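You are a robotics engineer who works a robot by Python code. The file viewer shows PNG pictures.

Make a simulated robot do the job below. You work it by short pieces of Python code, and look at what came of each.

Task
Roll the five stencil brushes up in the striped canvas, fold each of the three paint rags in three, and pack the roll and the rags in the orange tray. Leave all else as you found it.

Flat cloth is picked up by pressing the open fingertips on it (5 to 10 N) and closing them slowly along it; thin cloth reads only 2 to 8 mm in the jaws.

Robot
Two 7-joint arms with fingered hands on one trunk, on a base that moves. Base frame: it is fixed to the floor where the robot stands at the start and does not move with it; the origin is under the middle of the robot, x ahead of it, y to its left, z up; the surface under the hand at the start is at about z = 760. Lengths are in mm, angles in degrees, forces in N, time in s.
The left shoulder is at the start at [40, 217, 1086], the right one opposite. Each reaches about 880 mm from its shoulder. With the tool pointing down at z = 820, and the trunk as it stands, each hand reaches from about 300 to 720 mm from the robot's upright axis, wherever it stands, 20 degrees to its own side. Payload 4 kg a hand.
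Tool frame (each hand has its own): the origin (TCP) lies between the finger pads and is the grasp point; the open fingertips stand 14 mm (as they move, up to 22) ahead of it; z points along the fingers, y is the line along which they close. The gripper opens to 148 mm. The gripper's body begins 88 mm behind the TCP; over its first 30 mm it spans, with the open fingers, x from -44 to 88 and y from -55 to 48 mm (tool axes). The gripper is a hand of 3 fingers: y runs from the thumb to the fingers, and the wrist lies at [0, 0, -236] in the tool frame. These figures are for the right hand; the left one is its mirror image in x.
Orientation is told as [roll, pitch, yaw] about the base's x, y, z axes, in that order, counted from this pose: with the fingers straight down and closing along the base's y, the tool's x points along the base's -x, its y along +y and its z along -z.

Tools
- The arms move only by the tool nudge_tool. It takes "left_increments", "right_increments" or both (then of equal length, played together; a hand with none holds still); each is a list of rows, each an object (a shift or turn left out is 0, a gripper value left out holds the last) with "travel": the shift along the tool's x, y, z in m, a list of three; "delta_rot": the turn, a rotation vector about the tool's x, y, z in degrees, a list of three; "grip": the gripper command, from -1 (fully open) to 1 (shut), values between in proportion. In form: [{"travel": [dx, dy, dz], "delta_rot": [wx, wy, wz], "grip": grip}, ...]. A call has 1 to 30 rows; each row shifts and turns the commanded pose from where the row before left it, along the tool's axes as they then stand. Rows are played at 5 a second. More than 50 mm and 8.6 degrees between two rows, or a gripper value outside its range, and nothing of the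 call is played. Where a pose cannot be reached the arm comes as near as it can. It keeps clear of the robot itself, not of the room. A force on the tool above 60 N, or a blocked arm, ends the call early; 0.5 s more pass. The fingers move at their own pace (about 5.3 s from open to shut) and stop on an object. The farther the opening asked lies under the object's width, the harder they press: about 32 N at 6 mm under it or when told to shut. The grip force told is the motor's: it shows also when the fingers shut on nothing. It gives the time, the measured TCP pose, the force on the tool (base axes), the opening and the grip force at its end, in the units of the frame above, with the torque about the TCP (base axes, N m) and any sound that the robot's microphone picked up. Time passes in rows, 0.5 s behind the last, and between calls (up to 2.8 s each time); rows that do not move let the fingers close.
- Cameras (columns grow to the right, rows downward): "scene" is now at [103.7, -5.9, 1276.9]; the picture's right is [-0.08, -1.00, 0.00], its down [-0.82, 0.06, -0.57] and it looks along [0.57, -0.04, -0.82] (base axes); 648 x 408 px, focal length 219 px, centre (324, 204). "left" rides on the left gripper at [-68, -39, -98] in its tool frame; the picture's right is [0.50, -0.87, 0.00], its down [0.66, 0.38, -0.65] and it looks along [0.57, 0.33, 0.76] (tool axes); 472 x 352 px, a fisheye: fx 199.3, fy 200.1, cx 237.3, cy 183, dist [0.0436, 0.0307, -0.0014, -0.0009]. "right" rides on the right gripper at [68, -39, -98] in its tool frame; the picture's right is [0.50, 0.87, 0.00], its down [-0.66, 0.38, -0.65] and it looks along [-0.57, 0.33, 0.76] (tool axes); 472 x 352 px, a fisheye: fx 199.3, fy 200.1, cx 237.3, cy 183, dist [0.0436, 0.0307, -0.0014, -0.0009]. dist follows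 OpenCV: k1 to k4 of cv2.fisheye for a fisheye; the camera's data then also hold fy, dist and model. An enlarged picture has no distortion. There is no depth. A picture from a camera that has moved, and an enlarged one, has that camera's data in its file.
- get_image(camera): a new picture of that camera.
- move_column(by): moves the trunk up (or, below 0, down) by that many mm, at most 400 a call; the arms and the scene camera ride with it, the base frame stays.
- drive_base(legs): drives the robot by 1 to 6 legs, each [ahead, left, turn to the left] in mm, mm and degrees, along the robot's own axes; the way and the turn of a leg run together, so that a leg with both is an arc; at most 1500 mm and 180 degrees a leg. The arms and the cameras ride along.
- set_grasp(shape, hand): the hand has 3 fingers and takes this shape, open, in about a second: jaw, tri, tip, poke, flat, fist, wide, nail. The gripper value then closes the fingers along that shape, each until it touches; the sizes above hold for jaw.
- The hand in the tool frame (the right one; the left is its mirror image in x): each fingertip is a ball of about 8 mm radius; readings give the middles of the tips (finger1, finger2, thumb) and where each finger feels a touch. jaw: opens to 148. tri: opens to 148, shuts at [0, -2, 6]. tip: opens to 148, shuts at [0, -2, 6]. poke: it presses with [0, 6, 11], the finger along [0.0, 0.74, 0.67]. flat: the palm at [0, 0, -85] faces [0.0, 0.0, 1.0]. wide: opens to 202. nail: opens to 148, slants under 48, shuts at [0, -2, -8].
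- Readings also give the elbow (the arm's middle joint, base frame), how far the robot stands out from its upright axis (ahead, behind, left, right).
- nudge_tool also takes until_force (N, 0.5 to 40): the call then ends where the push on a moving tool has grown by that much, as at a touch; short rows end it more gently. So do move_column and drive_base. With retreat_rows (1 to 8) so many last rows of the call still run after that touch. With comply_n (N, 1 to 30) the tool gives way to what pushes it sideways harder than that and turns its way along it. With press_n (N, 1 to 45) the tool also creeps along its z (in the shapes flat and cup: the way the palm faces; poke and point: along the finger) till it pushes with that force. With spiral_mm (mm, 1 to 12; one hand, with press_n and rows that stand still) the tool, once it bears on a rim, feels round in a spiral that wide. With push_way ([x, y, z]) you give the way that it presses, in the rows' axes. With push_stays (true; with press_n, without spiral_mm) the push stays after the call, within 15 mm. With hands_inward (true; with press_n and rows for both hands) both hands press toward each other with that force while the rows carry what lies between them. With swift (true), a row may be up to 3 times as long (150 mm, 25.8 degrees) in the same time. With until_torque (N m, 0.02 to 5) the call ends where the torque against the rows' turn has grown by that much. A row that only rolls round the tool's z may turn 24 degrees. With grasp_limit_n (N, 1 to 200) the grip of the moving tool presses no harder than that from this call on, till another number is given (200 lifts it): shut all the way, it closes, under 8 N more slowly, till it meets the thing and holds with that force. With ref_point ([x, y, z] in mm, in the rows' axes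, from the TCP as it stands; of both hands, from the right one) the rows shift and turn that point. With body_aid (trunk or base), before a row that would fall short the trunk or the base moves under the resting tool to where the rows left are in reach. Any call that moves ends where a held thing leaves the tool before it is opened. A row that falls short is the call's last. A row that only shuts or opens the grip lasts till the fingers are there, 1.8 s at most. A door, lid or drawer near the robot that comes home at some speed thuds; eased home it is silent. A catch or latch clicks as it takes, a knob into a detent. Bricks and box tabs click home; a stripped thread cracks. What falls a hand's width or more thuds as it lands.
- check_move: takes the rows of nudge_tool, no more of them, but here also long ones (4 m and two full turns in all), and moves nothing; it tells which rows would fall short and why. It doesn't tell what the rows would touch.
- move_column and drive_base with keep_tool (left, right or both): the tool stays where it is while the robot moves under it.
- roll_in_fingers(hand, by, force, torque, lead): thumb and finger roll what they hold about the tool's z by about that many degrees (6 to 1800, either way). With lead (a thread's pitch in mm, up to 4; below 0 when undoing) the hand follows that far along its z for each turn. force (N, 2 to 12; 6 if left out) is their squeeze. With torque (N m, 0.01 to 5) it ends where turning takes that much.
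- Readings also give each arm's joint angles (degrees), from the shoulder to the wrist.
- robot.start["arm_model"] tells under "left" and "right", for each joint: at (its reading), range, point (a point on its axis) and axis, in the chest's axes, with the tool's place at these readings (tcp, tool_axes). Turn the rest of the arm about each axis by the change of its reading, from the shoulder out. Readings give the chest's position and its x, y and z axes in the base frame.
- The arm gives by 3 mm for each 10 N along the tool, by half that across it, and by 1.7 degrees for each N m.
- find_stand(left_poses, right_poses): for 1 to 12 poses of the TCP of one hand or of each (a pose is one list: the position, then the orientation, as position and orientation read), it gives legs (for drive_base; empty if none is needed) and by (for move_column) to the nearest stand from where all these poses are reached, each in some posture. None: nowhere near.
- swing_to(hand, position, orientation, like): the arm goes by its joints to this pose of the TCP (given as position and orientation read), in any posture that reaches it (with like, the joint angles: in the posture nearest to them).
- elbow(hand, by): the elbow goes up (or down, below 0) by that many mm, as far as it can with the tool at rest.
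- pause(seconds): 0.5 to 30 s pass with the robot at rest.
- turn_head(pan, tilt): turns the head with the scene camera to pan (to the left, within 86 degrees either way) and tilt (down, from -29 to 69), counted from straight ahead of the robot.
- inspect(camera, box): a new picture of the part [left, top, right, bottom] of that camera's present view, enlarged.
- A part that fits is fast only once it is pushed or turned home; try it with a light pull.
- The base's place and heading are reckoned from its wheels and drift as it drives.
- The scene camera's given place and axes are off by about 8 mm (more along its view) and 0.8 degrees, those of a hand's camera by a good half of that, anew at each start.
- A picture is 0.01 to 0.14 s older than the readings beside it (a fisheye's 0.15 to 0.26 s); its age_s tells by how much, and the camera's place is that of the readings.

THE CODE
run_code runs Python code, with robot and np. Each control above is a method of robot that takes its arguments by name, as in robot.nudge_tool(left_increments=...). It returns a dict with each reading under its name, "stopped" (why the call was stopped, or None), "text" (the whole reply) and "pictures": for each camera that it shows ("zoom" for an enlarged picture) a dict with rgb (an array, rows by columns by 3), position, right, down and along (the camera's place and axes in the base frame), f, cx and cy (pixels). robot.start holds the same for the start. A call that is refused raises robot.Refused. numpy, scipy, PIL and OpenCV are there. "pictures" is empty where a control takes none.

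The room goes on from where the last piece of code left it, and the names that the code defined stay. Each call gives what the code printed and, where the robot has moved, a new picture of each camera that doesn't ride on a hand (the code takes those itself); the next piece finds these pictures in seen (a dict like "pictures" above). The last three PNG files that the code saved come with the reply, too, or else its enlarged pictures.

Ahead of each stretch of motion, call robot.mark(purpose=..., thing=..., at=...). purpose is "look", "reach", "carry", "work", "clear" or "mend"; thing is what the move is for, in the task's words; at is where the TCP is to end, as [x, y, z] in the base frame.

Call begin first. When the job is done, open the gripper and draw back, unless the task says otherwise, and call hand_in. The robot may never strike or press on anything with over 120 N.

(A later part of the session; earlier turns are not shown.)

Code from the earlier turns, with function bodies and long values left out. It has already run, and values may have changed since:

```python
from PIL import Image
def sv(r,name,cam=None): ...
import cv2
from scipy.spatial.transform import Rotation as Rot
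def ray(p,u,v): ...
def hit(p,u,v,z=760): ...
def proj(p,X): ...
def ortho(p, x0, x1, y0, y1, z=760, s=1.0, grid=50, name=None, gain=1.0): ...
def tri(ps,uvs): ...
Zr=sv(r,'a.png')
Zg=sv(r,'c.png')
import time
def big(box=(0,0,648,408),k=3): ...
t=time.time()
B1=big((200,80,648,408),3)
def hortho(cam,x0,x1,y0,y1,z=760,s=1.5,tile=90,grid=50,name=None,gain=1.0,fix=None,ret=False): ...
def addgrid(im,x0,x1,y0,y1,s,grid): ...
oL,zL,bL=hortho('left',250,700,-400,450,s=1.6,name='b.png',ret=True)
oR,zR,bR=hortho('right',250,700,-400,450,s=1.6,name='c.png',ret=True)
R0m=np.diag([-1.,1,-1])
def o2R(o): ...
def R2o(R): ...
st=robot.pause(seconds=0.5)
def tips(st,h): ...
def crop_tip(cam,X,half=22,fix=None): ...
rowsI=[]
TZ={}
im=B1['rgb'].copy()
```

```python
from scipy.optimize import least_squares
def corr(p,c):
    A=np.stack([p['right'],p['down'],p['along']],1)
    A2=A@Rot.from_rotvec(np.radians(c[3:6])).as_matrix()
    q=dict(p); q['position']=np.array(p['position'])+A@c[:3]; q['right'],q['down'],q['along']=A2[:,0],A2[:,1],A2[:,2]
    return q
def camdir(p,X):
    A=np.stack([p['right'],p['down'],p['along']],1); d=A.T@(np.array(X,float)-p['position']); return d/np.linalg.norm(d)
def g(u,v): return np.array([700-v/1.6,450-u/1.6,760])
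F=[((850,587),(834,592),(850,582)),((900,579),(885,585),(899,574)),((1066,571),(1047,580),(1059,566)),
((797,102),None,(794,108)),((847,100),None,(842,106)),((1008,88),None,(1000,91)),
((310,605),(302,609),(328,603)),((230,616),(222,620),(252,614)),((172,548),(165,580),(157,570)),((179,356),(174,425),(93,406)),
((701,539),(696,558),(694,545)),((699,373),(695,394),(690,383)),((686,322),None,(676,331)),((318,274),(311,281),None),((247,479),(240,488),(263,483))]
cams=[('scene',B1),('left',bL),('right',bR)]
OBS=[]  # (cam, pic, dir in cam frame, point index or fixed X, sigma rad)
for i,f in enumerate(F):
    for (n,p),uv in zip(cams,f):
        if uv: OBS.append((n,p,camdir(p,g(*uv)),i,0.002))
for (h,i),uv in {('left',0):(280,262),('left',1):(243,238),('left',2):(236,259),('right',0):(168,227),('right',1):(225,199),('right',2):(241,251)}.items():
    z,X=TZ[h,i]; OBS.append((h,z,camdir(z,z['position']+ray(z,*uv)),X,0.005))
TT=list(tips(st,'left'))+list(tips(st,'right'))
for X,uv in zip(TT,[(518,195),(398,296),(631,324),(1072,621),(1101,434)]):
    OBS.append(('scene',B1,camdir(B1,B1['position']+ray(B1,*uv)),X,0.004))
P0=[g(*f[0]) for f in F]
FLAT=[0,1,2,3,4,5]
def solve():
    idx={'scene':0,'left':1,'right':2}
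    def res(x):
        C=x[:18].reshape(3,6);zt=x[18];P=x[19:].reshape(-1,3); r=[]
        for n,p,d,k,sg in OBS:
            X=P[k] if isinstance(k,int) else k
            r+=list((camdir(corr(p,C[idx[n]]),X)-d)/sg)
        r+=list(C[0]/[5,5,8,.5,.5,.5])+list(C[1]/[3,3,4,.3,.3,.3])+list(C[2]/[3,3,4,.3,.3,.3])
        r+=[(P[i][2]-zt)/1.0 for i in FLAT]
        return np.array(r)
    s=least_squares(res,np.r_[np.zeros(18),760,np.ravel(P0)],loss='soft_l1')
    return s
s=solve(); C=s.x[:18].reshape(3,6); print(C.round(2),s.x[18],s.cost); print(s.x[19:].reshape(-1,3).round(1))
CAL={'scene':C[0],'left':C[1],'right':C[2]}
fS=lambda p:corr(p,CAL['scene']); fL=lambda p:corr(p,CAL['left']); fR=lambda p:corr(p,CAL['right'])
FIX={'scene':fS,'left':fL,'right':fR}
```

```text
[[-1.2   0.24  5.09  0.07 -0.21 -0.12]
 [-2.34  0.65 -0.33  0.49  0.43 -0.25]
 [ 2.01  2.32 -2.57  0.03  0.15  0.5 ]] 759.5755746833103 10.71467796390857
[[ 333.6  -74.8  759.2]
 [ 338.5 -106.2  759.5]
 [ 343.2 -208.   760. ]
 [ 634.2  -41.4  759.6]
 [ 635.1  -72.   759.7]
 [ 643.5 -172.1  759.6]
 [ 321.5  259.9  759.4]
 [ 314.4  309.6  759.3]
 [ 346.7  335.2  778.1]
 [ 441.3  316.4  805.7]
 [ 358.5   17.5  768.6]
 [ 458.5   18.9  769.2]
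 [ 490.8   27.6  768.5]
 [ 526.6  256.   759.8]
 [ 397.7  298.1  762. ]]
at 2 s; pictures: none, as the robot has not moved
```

```python
ZT=759.6
B1b=big((320,190,470,320),5)
o=ortho(fS(B1b),310,530,-30,240,z=768.7,s=4,grid=0,gain=1.4)
Image.fromarray(addgrid(o,310,530,-30,240,4,20)).save('a.png')
o2=hortho('left',310,530,-30,240,z=768.7,s=4,grid=20,name='b.png',fix=fL,tile=60)
from scipy.interpolate import PchipInterpolator,CubicSpline
from scipy.spatial.transform import Slerp
ST={'r':st}
def pose(h):
    s=ST['r']; return np.array(s[h+'_position'],float),o2R(s[h+'_orientation'])
def gw(w): return float(np.clip(1-2*w/148,-1,1))
def RY(yaw,tilt=0,axis=None):
    R=o2R([0,0,yaw])
    if tilt: R=Rot.from_rotvec(np.radians(tilt)*np.array(axis,float)/np.linalg.norm(axis)).as_matrix()@R
    return R
def dense(p0,R0_,wps,rad=25):
    # wps: list of (p,R); polyline with rounded corners; returns dense poses and a cost-length
    P=[np.array(p0,float)]+[np.array(w[0],float) for w in wps]; Rs=[R0_]
    for w in wps: Rs.append(w[1] if w[1] is not None else Rs[-1])
    n=len(P); L=[max(np.linalg.norm(P[i+1]-P[i]),np.degrees(Rot.from_matrix(Rs[i].T@Rs[i+1]).magnitude())*5,1e-3) for i in range(n-1)]
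    T=np.r_[0,np.cumsum(L)]; t=np.linspace(0,T[-1],max(200,int(T[-1])))
    lin=lambda tt: np.stack([np.interp(tt,T,np.array(P)[:,k]) for k in range(3)],-1)
    X=lin(t)
    for i in range(1,n-1):
        r=min(rad,L[i-1]*0.5,L[i]*0.5); m=(t>T[i]-r)&(t<T[i]+r)
        a=lin(np.array([T[i]-r]))[0];b=lin(np.array([T[i]+r]))[0]; s=((t[m]-T[i]+r)/(2*r))[:,None]
        X[m]=(1-s)**2*a+2*s*(1-s)*P[i]+s**2*b
    return t,X,Slerp(T,Rot.from_matrix(Rs)),T
def samp(h,wps,v=36,n=None,rad=25,start=None,acc=12,vend=None):
    p0,R0_=start or pose(h); t,X,sl,T=dense(p0,R0_,wps,rad)
    Lt=T[-1]
    if n is None: n=int(np.ceil(Lt/v+min(v/acc,np.sqrt(Lt/acc))))
    n=max(n,1); ra=max(min(v/acc,n/2),0.5)
    k=np.arange(n)+0.5; w=np.minimum(1,np.minimum(k/ra,(n-k)/(ra*(vend or 1)))); s=np.cumsum(w)/w.sum()*Lt
    s=np.clip(s,0,Lt)
    return [(np.array([np.interp(q,t,X[:,j]) for j in range(3)]),sl(q).as_matrix()) for q in s]
def rows(h,poses,grips=None,start=None):
    p,R=start or pose(h); out=[]
    for i,(q,Q) in enumerate(poses):
        r={'travel':[float(x) for x in R.T@(q-p)/1000],'delta_rot':[float(x) for x in Rot.from_matrix(R.T@Q).as_rotvec(degrees=True)]}
        gq=grips[i] if isinstance(grips,(list,np.ndarray)) else grips
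        if gq is not None: r['grip']=float(gq)
        out.append(r); p,R=q,Q
    return out
def show(r,hs=('left','right')):
    for h in hs:
        print(h,r[h+'_position'],r[h+'_orientation'],'F',r[h+'_contact_force'],'w',r[h+'_width'],'gf',r[h+'_gripper_force'],'tips',r[h+'_fingertips'])
    ex={k:v for k,v in r.items() if k not in robot.start}
    print(' t',r['time_s'],'stopped',r['stopped'],ex if ex else '')
def run(L=None,R=None,gl=None,gr=None,quiet=False,**kw):
    a={}
    if L is not None: a['left_increments']=rows('left',L,gl)
    if R is not None: a['right_increments']=rows('right',R,gr)
    n=len(next(iter(a.values()))); r=None
    for i in range(0,n,30):
        r=robot.nudge_tool(**{k:v[i:i+30] for k,v in a.items()},**kw); ST['r']=r
        if r['stopped']: break
    if not quiet: show(r,[h for h,x in (('left',L),('right',R)) if x is not None])
    return r
def both(wl,wr,v=36,**k):
    n=max(len(samp('left',wl,v,**k)),len(samp('right',wr,v,**k)))
    return samp('left',wl,v,n=n,**k),samp('right',wr,v,n=n,**k)
def chk(L=None,R=None):
    a={}
    if L is not None: a['left_increments']=rows('left',L)
    if R is not None: a['right_increments']=rows('right',R)
    t=robot.check_move(**a)['text']; print(t); return t
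th=np.radians(6.3); U=np.array([np.cos(th),np.sin(th),0]); Wd=np.array([-np.sin(th),np.cos(th),0]); Zv=np.array([0,0,1.])
chk(L=[(np.array([345,105,830.]),RY(94)),(np.array([345,105,775.]),RY(94)),(np.array([450,-200,830.]),RY(96)),(np.array([450,-200,775.]),RY(96)),(np.array([450,-200,775.]),RY(96,-30,Wd)),(np.array([450,-200,775.]),RY(96,-50,Wd)),(np.array([450,-200,775.]),RY(96,30,Wd)),(np.array([450,-200,775.]),RY(96,50,Wd))])
chk(R=[(np.array([450,-270,830.]),RY(96)),(np.array([450,-270,775.]),RY(96)),(np.array([450,-270,775.]),RY(96,-30,Wd)),(np.array([450,-270,775.]),RY(96,-50,Wd)),(np.array([450,-270,775.]),RY(96,30,Wd)),(np.array([450,-270,775.]),RY(96,50,Wd))])
```

```text
left hand would fall short: row 3, 4, 5, 6, 7, 8 (row 3: the arm would meet the other arm; short by 123.0 mm and 1.0 degrees; no clear posture reaches the last pose from here; it does with the base 141.0 mm ahead and -141.0 to the left; with body_aid the robot looks for a place from which the rows are in reach)
left fingertips at the last pose, as now bent (base frame): [[411.0, -133.0, 804.0], [426.0, -274.0, 804.0], [497.0, -196.0, 710.0]]
right hand would fall short: row 4, 5 (row 4: joint 5 at its end (1 is at the shoulder); short by 0.0 mm and 18.0 degrees; another posture of the arm reaches the last pose; with body_aid the robot looks for a place from which the rows are in reach)
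right fingertips at the last pose, as now bent (base frame): [[426.0, -344.0, 804.0], [411.0, -203.0, 804.0], [497.0, -266.0, 710.0]]
at 2 s; pictures: scene, a.png, b.png
```

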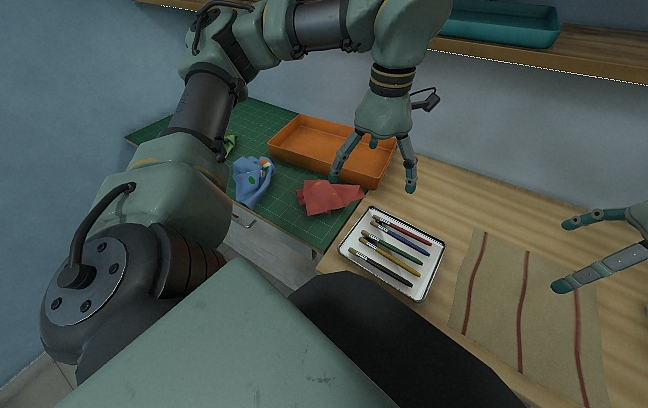

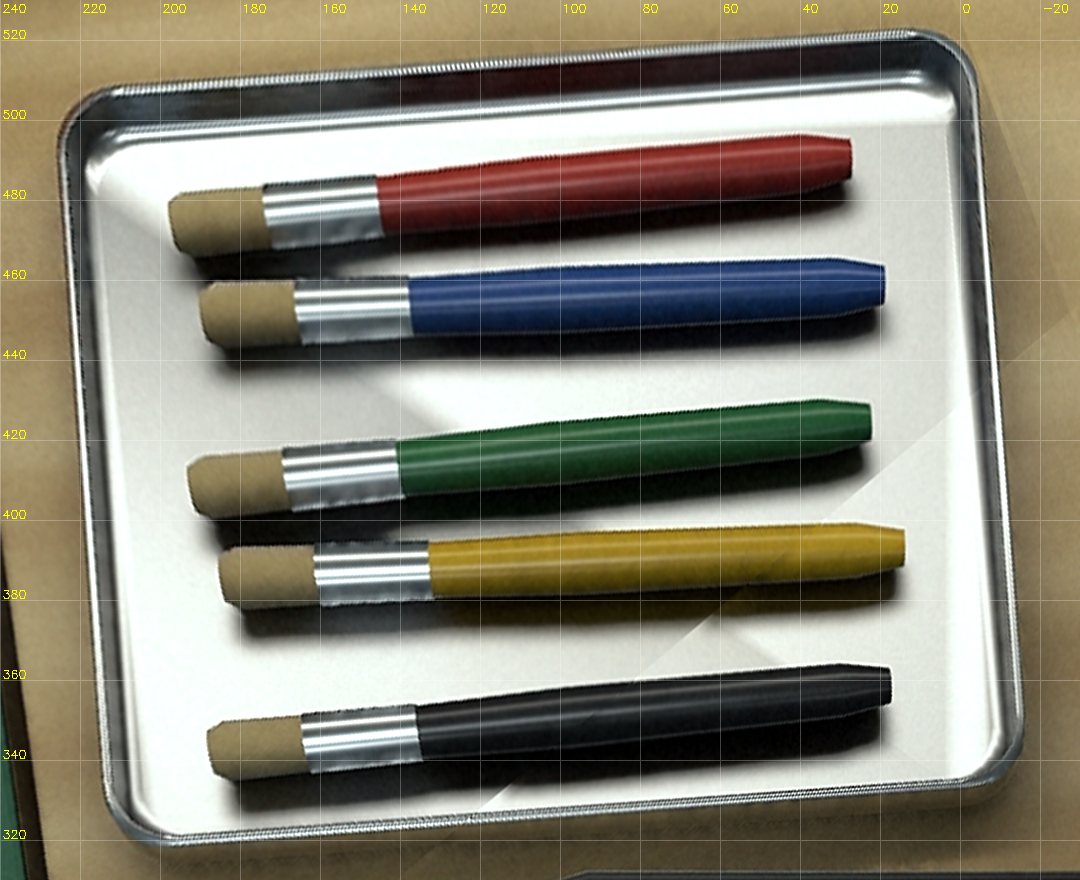

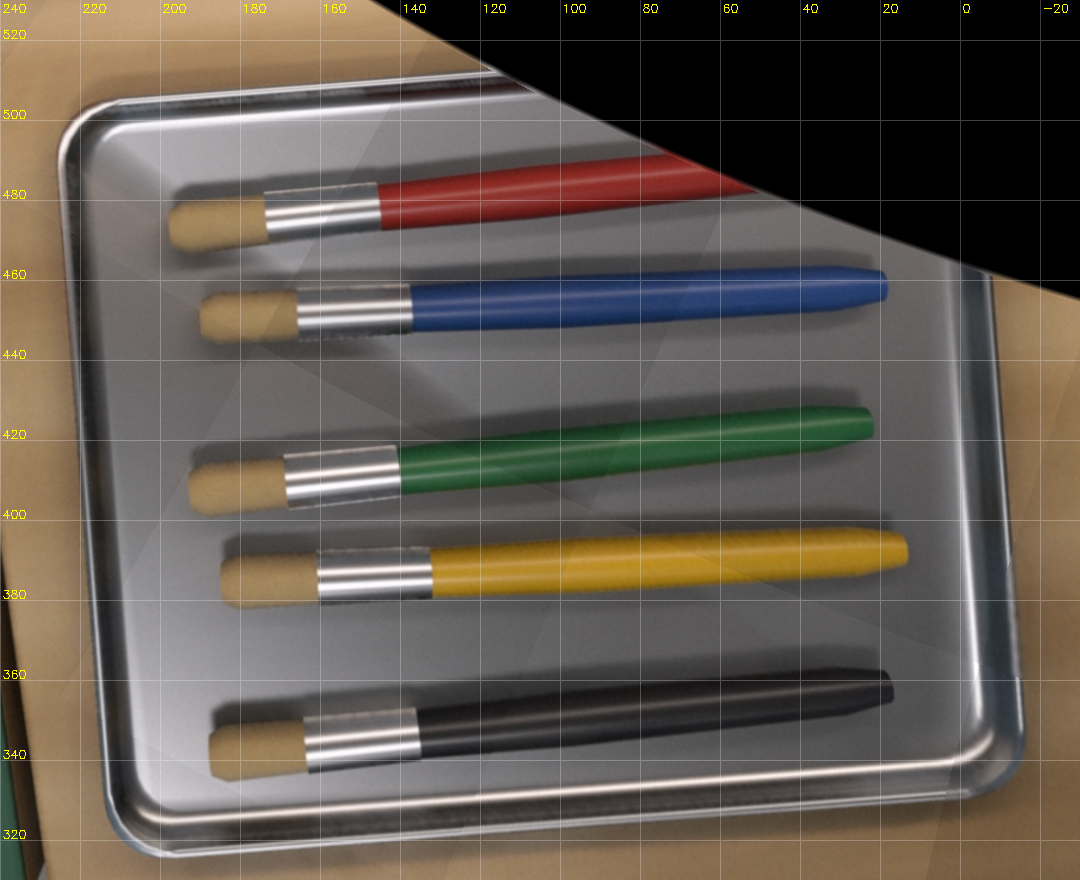

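```python
BR={'black':(349.8,102.3,5.8),'yellow':(388.6,99,2.8),'green':(416,107.3,5.7),'blue':(454.5,104,2.7),'red':(482,112.5,5.7)}
L,R=both([([349,106,812],RY(95.8))],[([470,-410,900],RY(96))],v=36)
print(len(L)); chk(L=L,R=R)
robot.mark(purpose='reach',thing='black stencil brush',at=[349,106,812])
r=run(L=L,R=R,gl=gw(35),gr=gw(62))
ST['r']=robot.turn_head(pan=-8,tilt=58); show(ST['r'])
print(ST['r']['left_joint angles'],ST['r']['right_joint angles'],ST['r']['chest position'])
sv(robot.get_image(camera='left'),'a.png')
o2=hortho('left',310,430,0,210,z=769,s=4,grid=10,name='b.png',fix=fL,tile=120)
```

```text
17
every row is in reach
left fingertips at the last pose, as now bent (base frame): [[300.0, 172.0, 808.0], [314.0, 30.0, 808.0], [429.0, 113.0, 808.0]]
right fingertips at the last pose, as now bent (base frame): [[436.0, -485.0, 895.0], [421.0, -344.0, 895.0], [550.0, -402.0, 895.0]]
left [348.3, 105.0, 813.7] [0.0, 0.1, 95.9] F [-0.5, -0.2, 0.0] w 35.0 gf 0.1 tips [[-21.9, 11.9, 5.6], [22.0, 13.0, 6.3], [0.7, -25.1, 6.3]]
right [469.3, -410.2, 900.5] [-0.2, 0.1, 96.1] F [-1.1, -0.3, -0.1] w 62.2 gf 0.0 tips [[33.2, 20.1, 6.1], [-33.0, 19.2, 6.2], [0.1, -38.9, 6.6]]
 t 6.6 stopped None {"left joints allow a turn about the tool's z of": [260.0, -130.0], "right joints allow a turn about the tool's z of": [210.0, -160.0]}
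left [348.3, 105.1, 813.7] [0.0, 0.1, 95.9] F [-0.4, 0.3, 0.0] w 35.0 gf 0.0 tips [[-21.9, 11.9, 5.6], [22.0, 13.0, 6.3], [0.7, -25.1, 6.3]]
right [469.2, -410.2, 900.5] [-0.2, 0.1, 96.1] F [-0.4, -0.1, -0.1] w 62.2 gf 0.1 tips [[33.2, 20.1, 6.1], [-33.0, 19.2, 6.2], [0.1, -38.9, 6.6]]
 t 8.1 stopped None 
[71.9, 30.9, -76.2, 132.2, -145.9, 129.9, 57.3] [106.0, 65.1, -102.3, 99.0, -119.3, 110.7, -8.8] [4.4, -1.3, 1085.8]
at 8 s; pictures: scene, a.png, b.png
```

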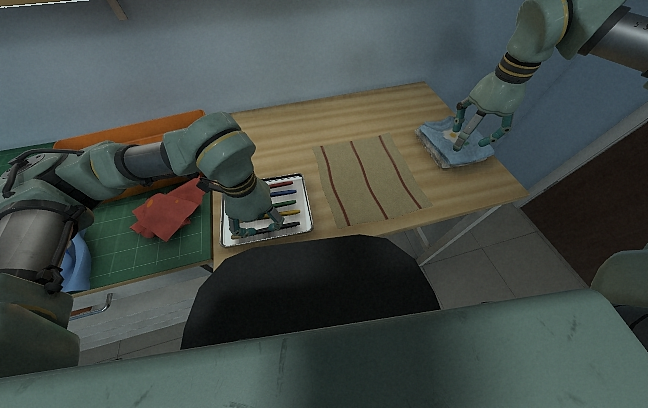

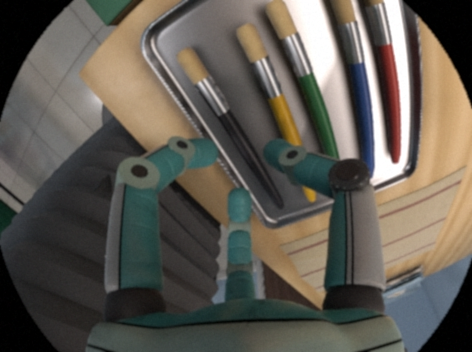

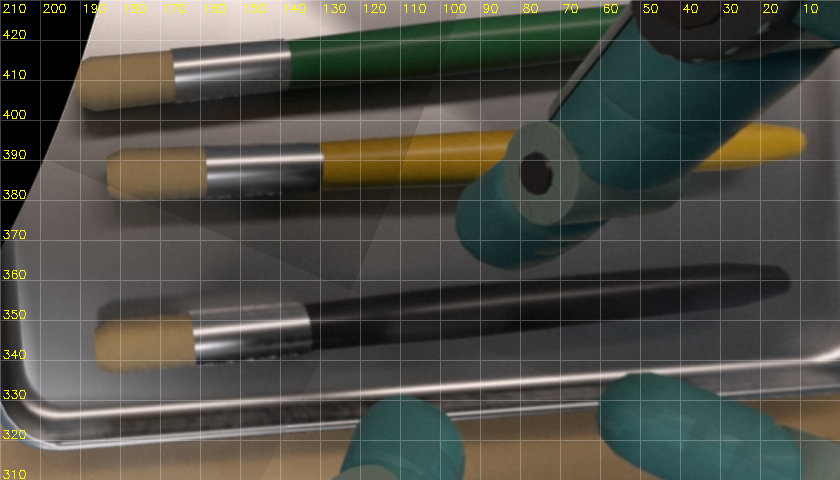

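```python
z=robot.inspect(camera='scene',box=[430,70,540,170]);sv(z,'a.png')
b=robot.get_image(camera='right')['pictures']['right']; sv({'pictures':{'r':b}},'b.png')
u,v=proj(fR(b),pose('left')[0]+[0,0,20])[0]; print(u,v)
z=robot.inspect(camera='right',box=[int(u-35),int(v-35),int(u+35),int(v+35)]);sv(z,'c.png')
```

```text
164.56967672980892 296.34617566668817
at 8 s; pictures: a.png, b.png, c.png
```

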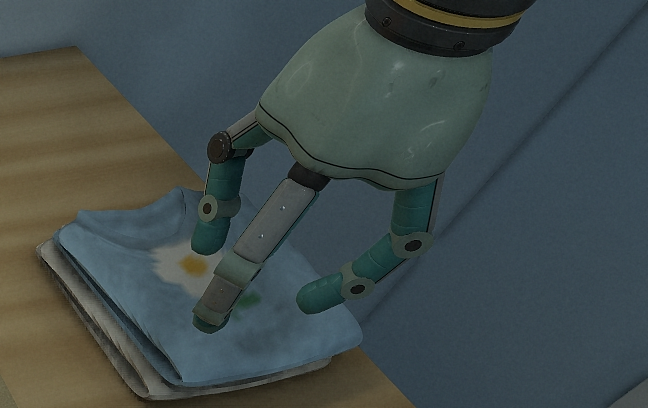

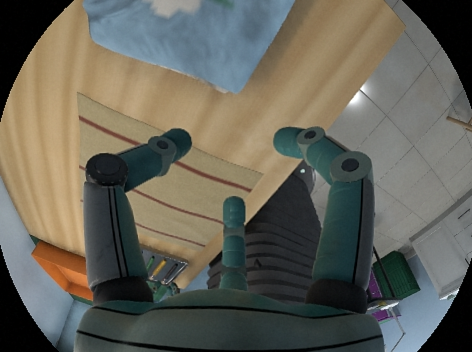

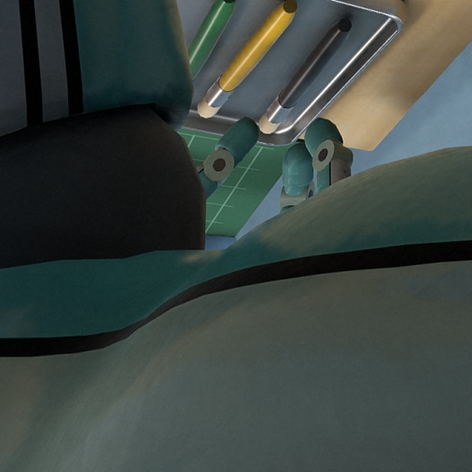

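```python
def joint_on_plane(h,p,uv,az,side):
    P,R=pose(h); p=FIX[h](p); o=R.T@(p['position']-P); d=R.T@ray(p,*uv)
    e=np.array([np.cos(az),np.sin(az),0]); n=np.array([-e[1],e[0],0]); 
    if n@o<0: n=-n
    t=(side-n@o)/(n@d); X=o+t*d; return round(X@e,1),round(X[2],1)
bl=robot.get_image(camera='left')['pictures']['left']
print('w35 thumb',[joint_on_plane('left',bl,uv,-np.pi/2,9) for uv in [(291,155),(348,175)]])
print('w62 thumb',[joint_on_plane('right',b,uv,-np.pi/2,9) for uv in [(162,145),(105,168)]])
PC=np.array([456,-191,0.])
chk(L=[(np.array([349,105,777.]),RY(96)),(np.array([349,105,812.]),RY(96)),(PC+[0,0,812],RY(96)),(PC+[0,0,777],RY(96)),(PC+[0,0,780],RY(96,-30,Wd))])
chk(L=[(np.array([349,105,812.]),RY(96)),(PC+[0,0,812],RY(96)),(PC+[0,0,777],RY(96)),(PC+[0,0,780],RY(96,30,Wd)),(PC+[0,0,780],RY(96,50,Wd))])
```

```text
w35 thumb [(np.float64(35.6), np.float64(-14.0)), (np.float64(54.2), np.float64(-42.0))]
w62 thumb [(np.float64(46.0), np.float64(-15.7)), (np.float64(61.9), np.float64(-45.2))]
every row is in reach
left fingertips at the last pose, as now bent (base frame): [[446.0, -170.0, 768.0], [449.0, -214.0, 768.0], [481.0, -188.0, 787.0]]
left hand would fall short: row 4, 5 (row 4: joint 2 at its end (1 is at the shoulder); short by 2.0 mm and 14.0 degrees; no clear posture reaches the last pose from here; it does with the base 200.0 mm ahead and 0.0 to the left; with body_aid the robot looks for a place from which the rows are in reach)
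left fingertips at the last pose, as now bent (base frame): [[441.0, -170.0, 785.0], [445.0, -214.0, 786.0], [467.0, -190.0, 756.0]]
at 8 s; pictures: scene
```

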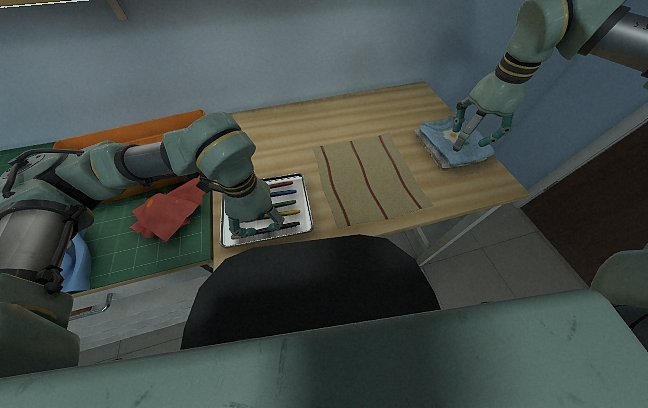

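```python
robot.mark(purpose='reach',thing='black stencil brush',at=[349.5,105,777])
Rg=RY(95.8)
L=[(np.array([349.5,105,z]),Rg) for z in [809,804,799,794,789,785,782,780,779,778,777,776,775,774.3]]
r=run(L=L,until_force=3.5); print(r['text'][-600:])
sv(robot.get_image(camera='left'),'a.png')
```

```text
left [349.7, 105.4, 779.8] [0.0, 0.1, 95.8] F [-0.6, -0.3, 1.1] w 35.4 gf 0.1 tips [[-21.9, 11.9, 5.6], [22.0, 13.0, 6.3], [-0.5, -23.9, 6.0]]
 t 11.0 stopped stopped in row 12 (left hand): the force on the tool changed by as much as was asked; the commanded pose now lies on the row's line, as far along as the tool got {'left_touch': [None, None, [-1.3, -28.5, 14.9]], "left joints allow a turn about the tool's z of": [270.0, -130.0], 'stopped in row 12 (left hand)': "the force on the tool changed by as much as was asked; the commanded pose now lies on the row's line, as far along as the tool got"}
]]
right_joint angles: [106.1, 65.1, -102.4, 98.9, -119.3, 110.8, -8.9]
right_elbow: [215.0, -536.0, 1130.0]
left joints allow a turn about the tool's z of: [270.0, -130.0]
trunk travel left (down, up): [-256.0, 250.0]
robot x, y, heading: [0.9, 0.8, -0.0]
stands out: [540.0, 280.0, 450.0, 610.0]
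chest position: [4.4, -1.4, 1085.3]
chest axes: [[1.0, 0.0, -0.004], [0.0, 1.0, 0.0012], [0.004, -0.0012, 1.0]]
head pan, tilt: [-7.9, 58.1]
stopped in row 12 (left hand): the force on the tool changed by as much as was asked; the commanded pose now lies on the row's line, as far along as the tool got
at 11 s; pictures: scene, a.png
```

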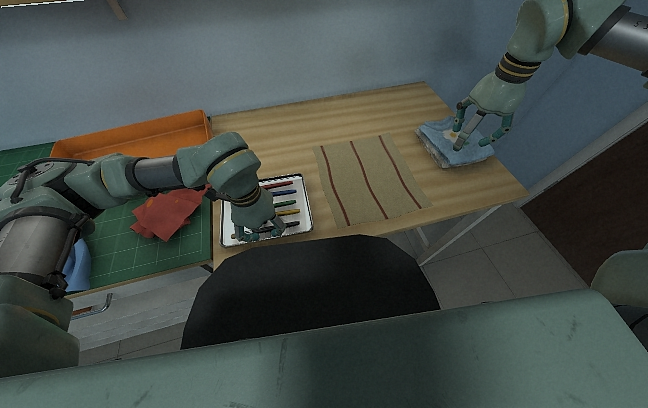

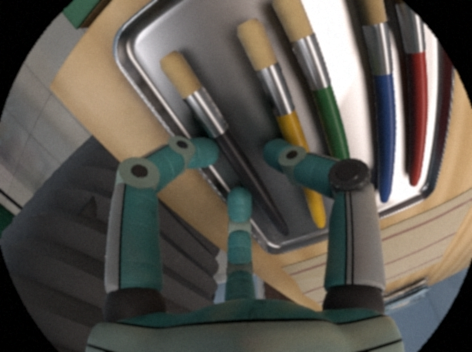

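```python
robot.mark(purpose='reach',thing='black stencil brush',at=[350,105,780.5])
P=np.array([349.9,105.4,780.6])
r=run(L=[(P,Rg)]*4,gl=1,grasp_limit_n=12)
sv(robot.get_image(camera='left'),'a.png')
```

```text
left [349.4, 104.8, 781.0] [0.1, 0.1, 95.8] F [-1.3, -0.7, 1.9] w 13.6 gf 0.0 tips [[-11.5, 6.6, 6.9], [11.0, 6.7, 6.7], [0.2, -18.9, 6.4]]
 t 12.3 stopped None {'left_mean force': [-0.61, -0.19, 0.63], 'left_touch': [[-10.9, 0.2, 8.0], [10.8, 1.0, 11.6], [-0.5, -13.0, 8.3]], 'right_mean force': [-0.88, -0.45, -0.11], "left joints allow a turn about the tool's z of": [270.0, -130.0]}
at 12 s; pictures: scene, a.png
```

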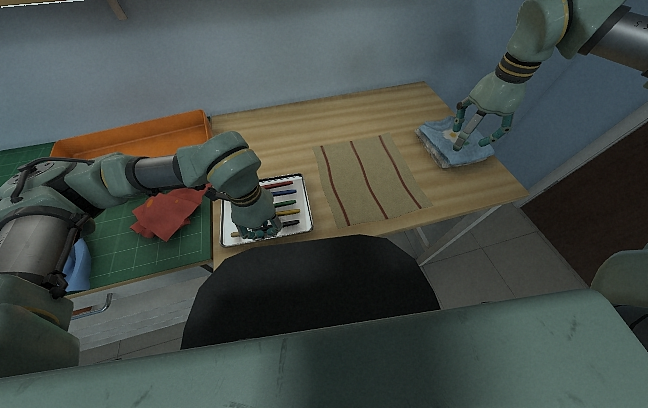

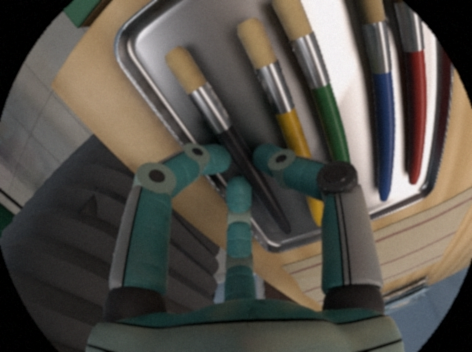

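```python
robot.mark(purpose='carry',thing='black stencil brush',at=[461,-190,795])
L=[(P,Rg),(P+[0,0,1],Rg),(P+[0,0,5],Rg),(P+[0,0,12],Rg)]
r=run(L=L,gl=1)
if r['left_gripper_force']>5:
    Rp=RY(96.3)
    L=samp('left',[(P+[3,-8,40],Rg),(PC+7*U+[0,15,825],Rp),(PC+7*U+[0,0,795],Rp)],v=38)
    r=run(L=L,gl=1)
    o2=hortho('left',400,520,-300,-80,z=795-9.5,s=4,grid=10,name='b.png',fix=fL,tile=120)
sv(robot.get_image(camera='left'),'a.png')
```

```text
left [349.5, 105.7, 792.2] [0.0, -0.5, 95.9] F [0.2, -0.2, -1.0] w 10.2 gf 11.9 tips [[-4.6, 4.5, 5.1], [5.8, 4.1, 4.8], [0.2, -18.9, 6.4]]
 t 13.6 stopped None {'left_touch': [None, None, [0.2, -13.8, 8.1]], "left joints allow a turn about the tool's z of": [260.0, -130.0]}
left [462.6, -190.9, 795.8] [-0.2, 0.2, 96.3] F [0.0, -1.2, -0.1] w 10.0 gf 11.9 tips [[-4.6, 4.5, 5.1], [5.8, 4.1, 4.8], [0.1, -17.7, 6.3]]
 t 16.7 stopped None {'left_touch': [None, None, [-0.1, -15.0, 7.8]], "left joints allow a turn about the tool's z of": [230.0, -130.0]}
at 17 s; pictures: scene, b.png, a.png
```

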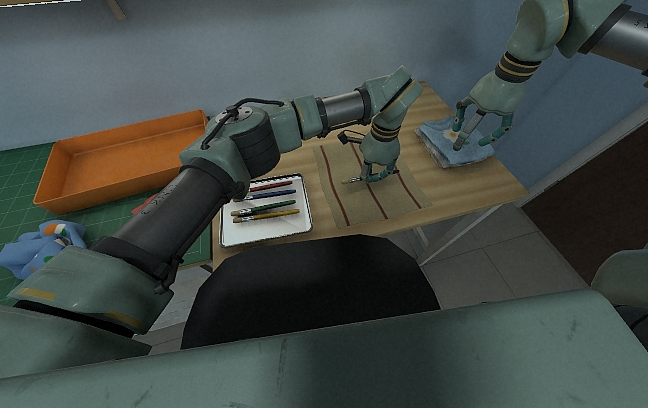

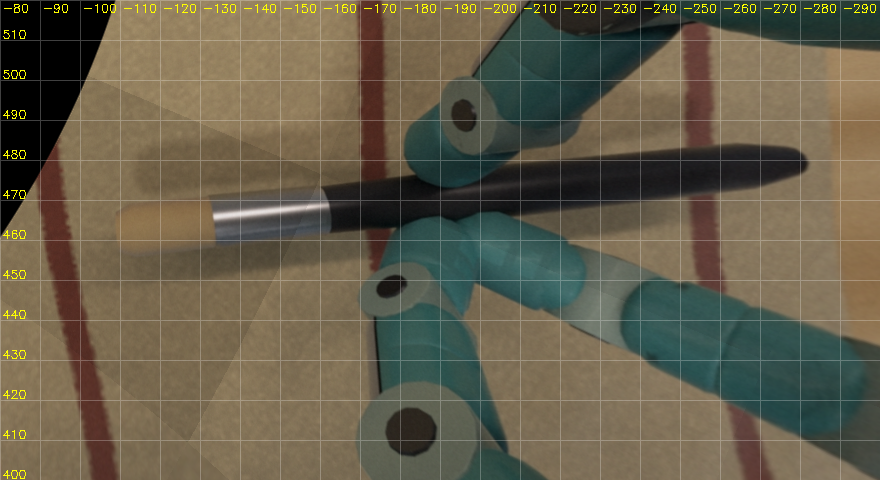

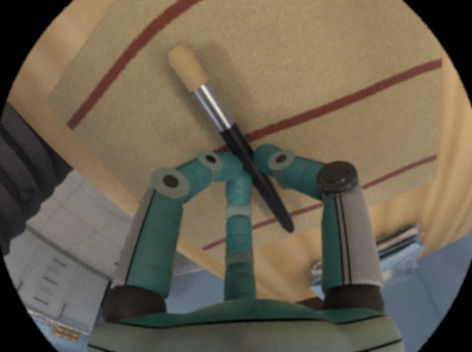

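```python
robot.mark(purpose='carry',thing='black stencil brush',at=[462,-188,777.5])
Rp=RY(97.2)
L=[(np.array([462,y,z]),Rp) for y,z in [(-190,791),(-189,786),(-188,783),(-188,781),(-188,780),(-188,779),(-188,778),(-188,777),(-188,776),(-188,775)]]
r=run(L=L,gl=1,until_force=3)
P=pose('left')[0]
```

```text
left [462.2, -188.1, 778.5] [-0.1, 0.1, 96.9] F [-0.6, 0.0, 3.2] w 10.0 gf 12.0 tips [[-4.6, 4.5, 5.1], [5.8, 4.1, 4.8], [0.1, -17.7, 6.3]]
 t 19.2 stopped stopped in row 10 (left hand): the force on the tool changed by as much as was asked; the commanded pose now lies on the row's line, as far along as the tool got {'left_touch': [None, None, [0.2, -14.4, 8.2]], "left joints allow a turn about the tool's z of": [230.0, -130.0], 'stopped in row 10 (left hand)': "the force on the tool changed by as much as was asked; the commanded pose now lies on the row's line, as far along as the tool got"}
at 19 s; pictures: scene
```

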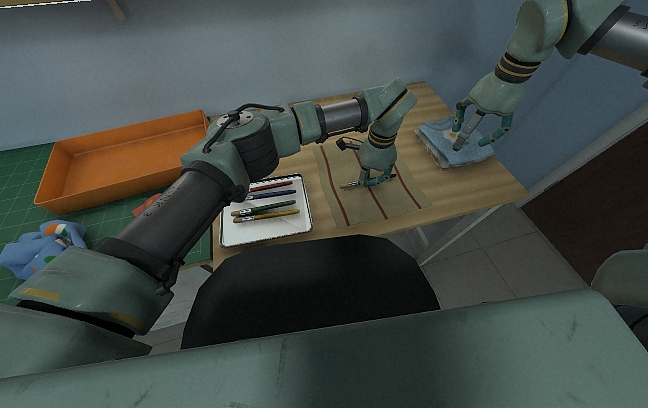

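```python
robot.mark(purpose='clear',thing='black stencil brush',at=[455,-180,815])
Rp=pose('left')[1]
Ry=RY(92.8); T=np.array([380.5,102,800.])
L=[(P+[0,0,1],Rp)]*3
r=run(L=L+samp('left',[(P+[0,0,40],Rp)],v=14,start=(P+[0,0,1],Rp))[:-1],gl=gw(28),quiet=True)
robot.mark(purpose='reach',thing='yellow stencil brush',at=list(T))
r=run(L=samp('left',[(T+[8,-30,22],Ry),(T,Ry)],v=38),gl=gw(28))
o2=hortho('left',360,450,0,210,z=770.5,s=4,grid=10,name='b.png',fix=fL,tile=120)
Bc=big((300,120,450,240),4); ortho(fS(Bc),320,560,-360,-30,z=768.5,s=3,grid=20,name='a.png',gain=1.5);
```

```text
left [379.7, 101.4, 800.5] [0.3, 0.1, 92.9] F [0.3, -0.4, 0.0] w 28.2 gf 0.1 tips [[-18.7, 11.1, 6.2], [19.0, 11.7, 6.0], [0.4, -21.9, 6.0]]
 t 23.8 stopped None {"left joints allow a turn about the tool's z of": [250.0, -140.0]}
at 24 s; pictures: scene, b.png, a.png
```

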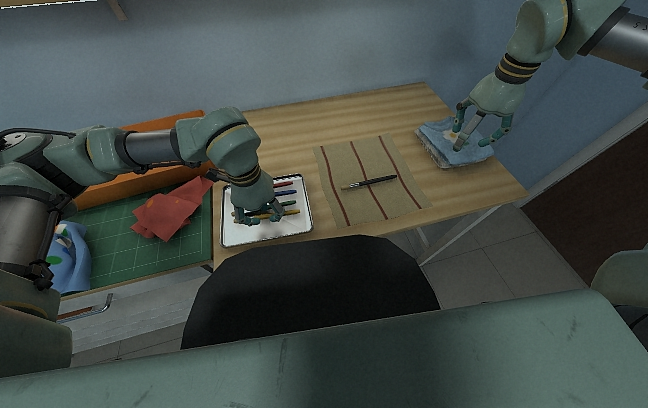

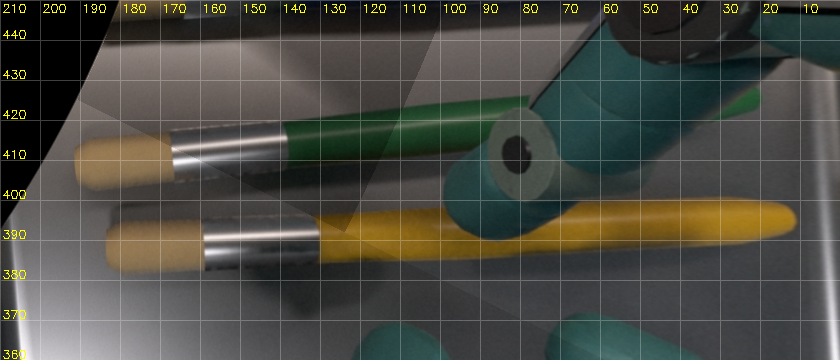

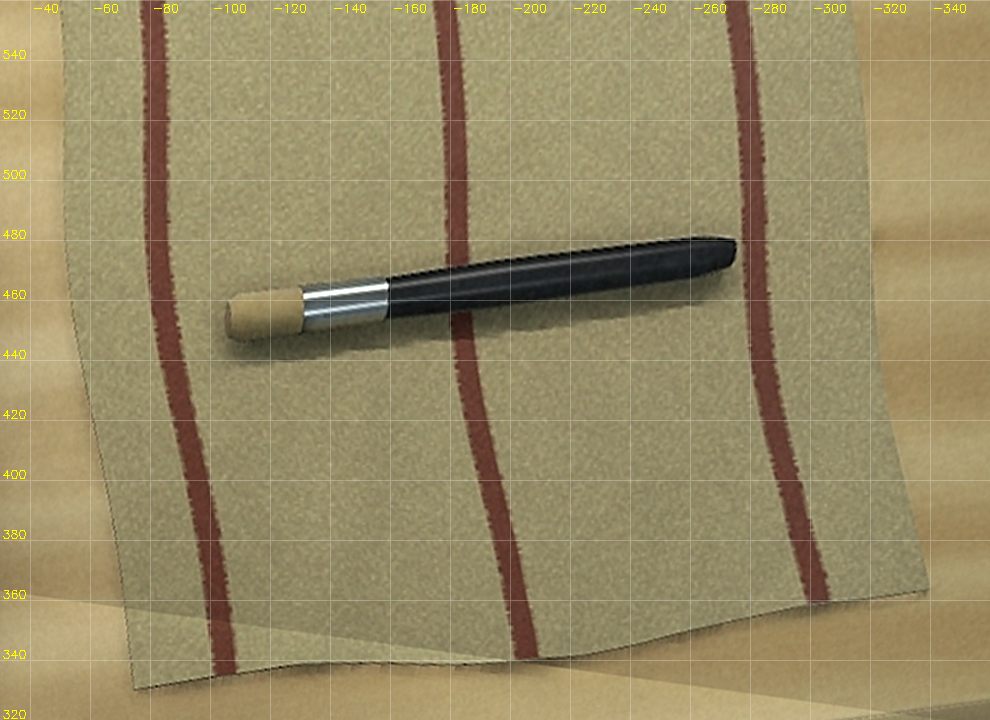

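```python
def grab(P,Rg,name):
    robot.mark(purpose='reach',thing=name,at=list(P))
    p0=pose('left')[0]
    L=samp('left',[(P+[0,0,8],Rg),(P,Rg)],v=5,acc=3,rad=3)
    r=run(L=L,until_force=5,quiet=True)
    if r['stopped']: show(r,['left']); return None
    r=run(L=[(P,Rg)]*5,gl=1,grasp_limit_n=10)
    return r
P=np.array([382,101.5,780.8])
r=grab(P,Ry,'yellow stencil brush')
sv(robot.get_image(camera='left'),'a.png')
```

```text
left [382.0, 102.0, 781.6] [-0.2, -0.5, 92.9] F [-0.7, -1.1, 2.4] w 13.8 gf 10.0 tips [[-5.6, 4.6, 4.3], [5.6, 5.4, 3.9], [-0.6, -17.1, 5.6]]
 t 27.0 stopped None {'left_mean force': [-0.33, -0.65, 1.2], 'left_touch': [None, None, [0.5, -11.5, 7.8]], 'right_mean force': [-0.29, -0.37, 0.0], "left joints allow a turn about the tool's z of": [250.0, -130.0]}
at 27 s; pictures: scene, a.png
```

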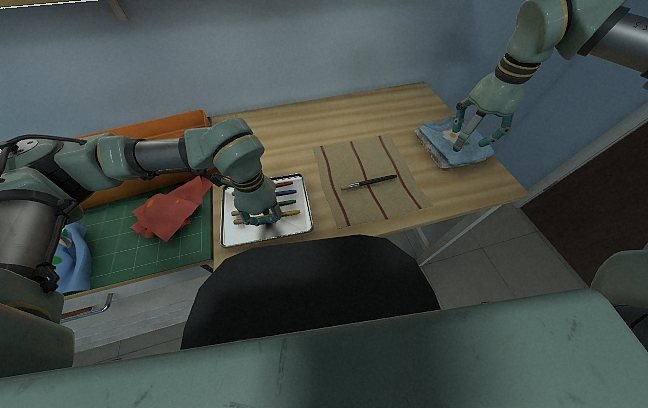

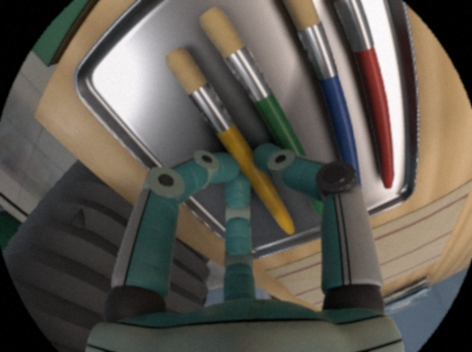

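```python
BT=np.array([0,-7.5,9.5])
th7=np.radians(7); U7=np.array([np.cos(th7),np.sin(th7),0]); W7=np.array([-np.sin(th7),np.cos(th7),0])
Rt=RY(97.5,-30,W7)
Bk=np.array([468.5,-189.5,0])
Btar=Bk-14.5*U7+3*W7+[0,0,786]
T=Btar-Rt@BT; print(T)
robot.mark(purpose='carry',thing='yellow stencil brush',at=list(T))
L=samp('left',[(P+[0,0,42],Ry),(T+[0,20,35],Rt),(T,Rt)],v=36)
r=run(L=L,gl=1)
bl=robot.get_image(camera='left')['pictures']['left']; sv({'pictures':{'l':bl}},'a.png')
zl=robot.inspect(camera='left',box=[130,10,350,250])['pictures']['zoom']
br=robot.get_image(camera='right')['pictures']['right']
u,v=proj(fR(br),Btar)[0]
zr=robot.inspect(camera='right',box=[int(u-50),int(v-50),int(u+50),int(v+50)])['pictures']['zoom']
Image.fromarray(cv2.resize(np.hstack([zl['rgb'],zr['rgb']]),None,fx=1.5,fy=1.5,interpolation=cv2.INTER_CUBIC)).save('b.png'); print(zl['rgb'].shape)
```

```text
[ 442.58932389 -189.72484204  790.47738412]
left [441.9, -190.3, 790.3] [-29.8, 0.3, 97.2] F [-1.3, 0.5, -0.9] w 12.4 gf 10.6 tips [[-5.4, 5.2, 4.0], [5.6, 5.4, 3.9], [-0.6, -17.1, 5.6]]
 t 30.1 stopped None {'left_touch': [None, None, [0.1, -12.0, 6.8]], "left joints allow a turn about the tool's z of": [260.0, -90.0]}
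(472, 472, 3)
at 30 s; pictures: scene, a.png, b.png
```

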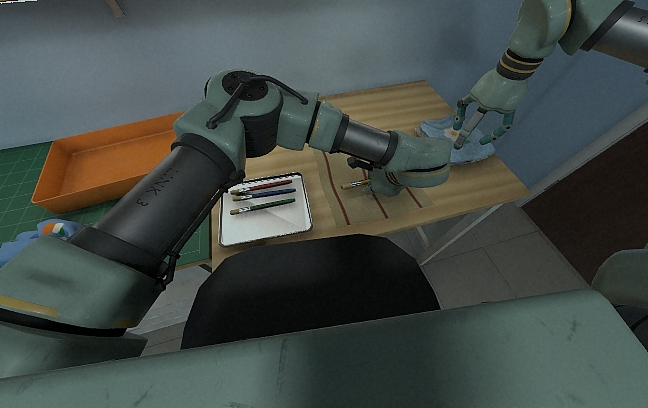

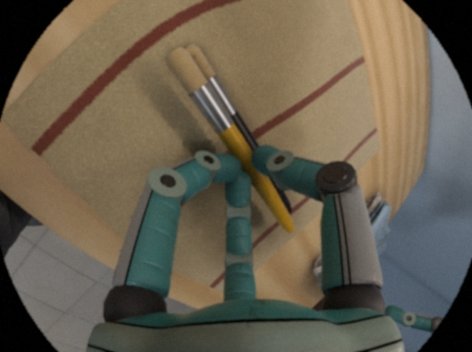

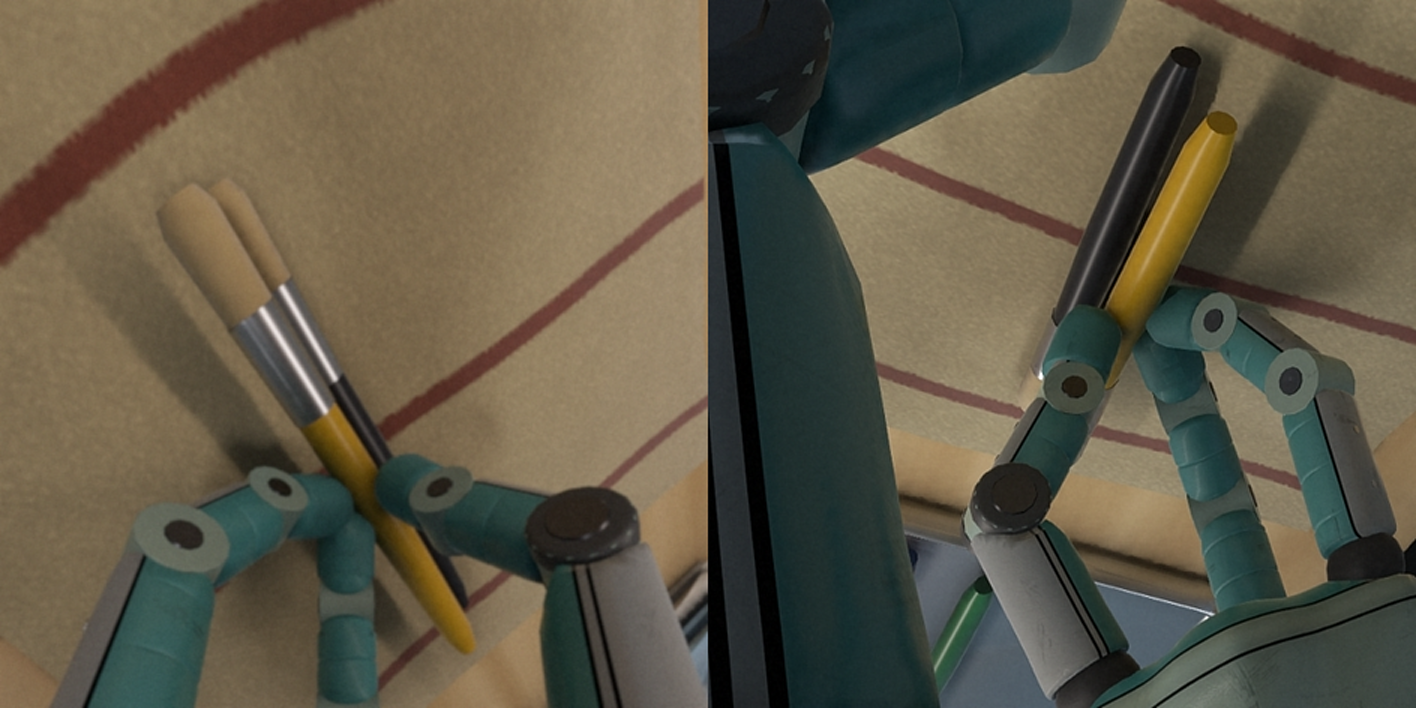

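```python
zl_,zr_=fL(zl),fR(zr)
def lp(pl,a,b,pr,c):
    n=np.cross(ray(pl,*a),ray(pl,*b)); d=ray(pr,*c); o=pr['position']
    return o+d*(n@(pl['position']-o))/(n@d)
k=1/1.5
Yt=lp(zl_,(178*k,195*k),(464*k,648*k),zr_,((1221-708)*k,122*k)); Kt=lp(zl_,(222*k,185*k),(458*k,597*k),zr_,((1185-708)*k,56*k))
print(Yt,Kt)
print(tri([zl_,zr_],[(464*k,648*k),((1221-708)*k,122*k)]))
Pp,Rp=pose('left'); print('in tool',Rp.T@(Yt-Pp))
for zz in (768,770): print([hit(zl_,u*k,v*k,zz).round(1) for u,v in [(222,185),(458,597)]],hit(zr_,(1185-708)*k,56*k,zz))
for zz in (784,786,788): print([hit(zl_,u*k,v*k,zz).round(1) for u,v in [(178,195),(464,648)]],hit(zr_,(1221-708)*k,122*k,zz))
```

```text
[ 463.64641656 -279.7232852   786.90225767] [ 477.27329764 -281.00919869  772.21866737]
(array([ 463.49756446, -276.79201555,  783.86761878]), [array([-0.6,  0.7]), array([-1.6, -0.4])])
in tool [91.42466065 -7.06980868  8.51612896]
[array([ 457.9, -108.5,  768. ]), array([ 477.1, -268. ,  768. ])] [ 476.61118627 -277.44487077  768.        ]
[array([ 457.2, -108.7,  770. ]), array([ 476.2, -265.7,  770. ])] [ 476.92508225 -279.13465932  770.        ]
[array([ 443.6, -108.8,  784. ]), array([ 464. , -276.5,  784. ])] [ 462.97580297 -277.08631176  784.        ]
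[array([ 443.1, -109. ,  786. ]), array([ 463.1, -273.7,  786. ])] [ 463.43793533 -278.90349944  786.        ]
[array([ 442.7, -109.3,  788. ]), array([ 462.3, -270.9,  788. ])] [ 463.90006768 -280.72068712  788.        ]
at 30 s; pictures: none, as the robot has not moved
```

```python
def release_go(Pn,Rn,Tn,Rnext,name,nxt,w=28,lift=1):
    robot.mark(purpose='carry',thing=name,at=list(Pn))
    r=run(L=samp('left',[(Pn,Rn)],v=2.5,acc=2.5),gl=1,until_force=3)
    p,R=pose('left')
    robot.mark(purpose='clear',thing=name,at=list(p+[0,0,35]))
    L=[(p,R),(p+[0,0,lift*0.5],R),(p+[0,0,lift],R)]
    L2=samp('left',[(p+[-4,0,38],R)],v=14,start=L[-1])[:-1]
    r=run(L=L+L2,gl=gw(w),quiet=True)
    if Tn is not None:
        robot.mark(purpose='reach',thing=nxt,at=list(Tn))
        r=run(L=samp('left',[(Tn+[4,-30,22],Rnext),(Tn,Rnext)],v=38),gl=gw(w))
    return r
Rg=RY(95.7); T=np.array([411,110,800.])
release_go(np.array([441.8,-189.7,783]),Rt,T,Rg,'yellow stencil brush','green stencil brush')
o2=hortho('left',390,500,0,210,z=770,s=4,grid=10,name='b.png',fix=fL,tile=120)
o3=hortho('right',400,520,-320,-80,z=769,s=4,grid=10,name='a.png',fix=fR,tile=80)
```

```text
left [442.4, -189.6, 783.3] [-29.8, 0.4, 97.2] F [-1.6, 0.1, -1.4] w 12.4 gf 9.8 tips [[-5.4, 5.2, 4.0], [5.6, 5.4, 3.9], [-0.6, -17.1, 5.6]]
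 t 31.3 stopped None {'left_touch': [None, None, [-0.2, -11.8, 7.6]], "left joints allow a turn about the tool's z of": [260.0, -90.0]}
left [410.2, 109.5, 800.0] [-0.2, 0.0, 96.2] F [0.6, -0.5, -0.9] w 29.0 gf 0.0 tips [[-19.4, 11.0, 5.8], [18.3, 10.8, 5.2], [-0.3, -22.0, 5.7]]
 t 36.3 stopped None {"left joints allow a turn about the tool's z of": [250.0, -140.0]}
at 36 s; pictures: scene, b.png, a.png
```

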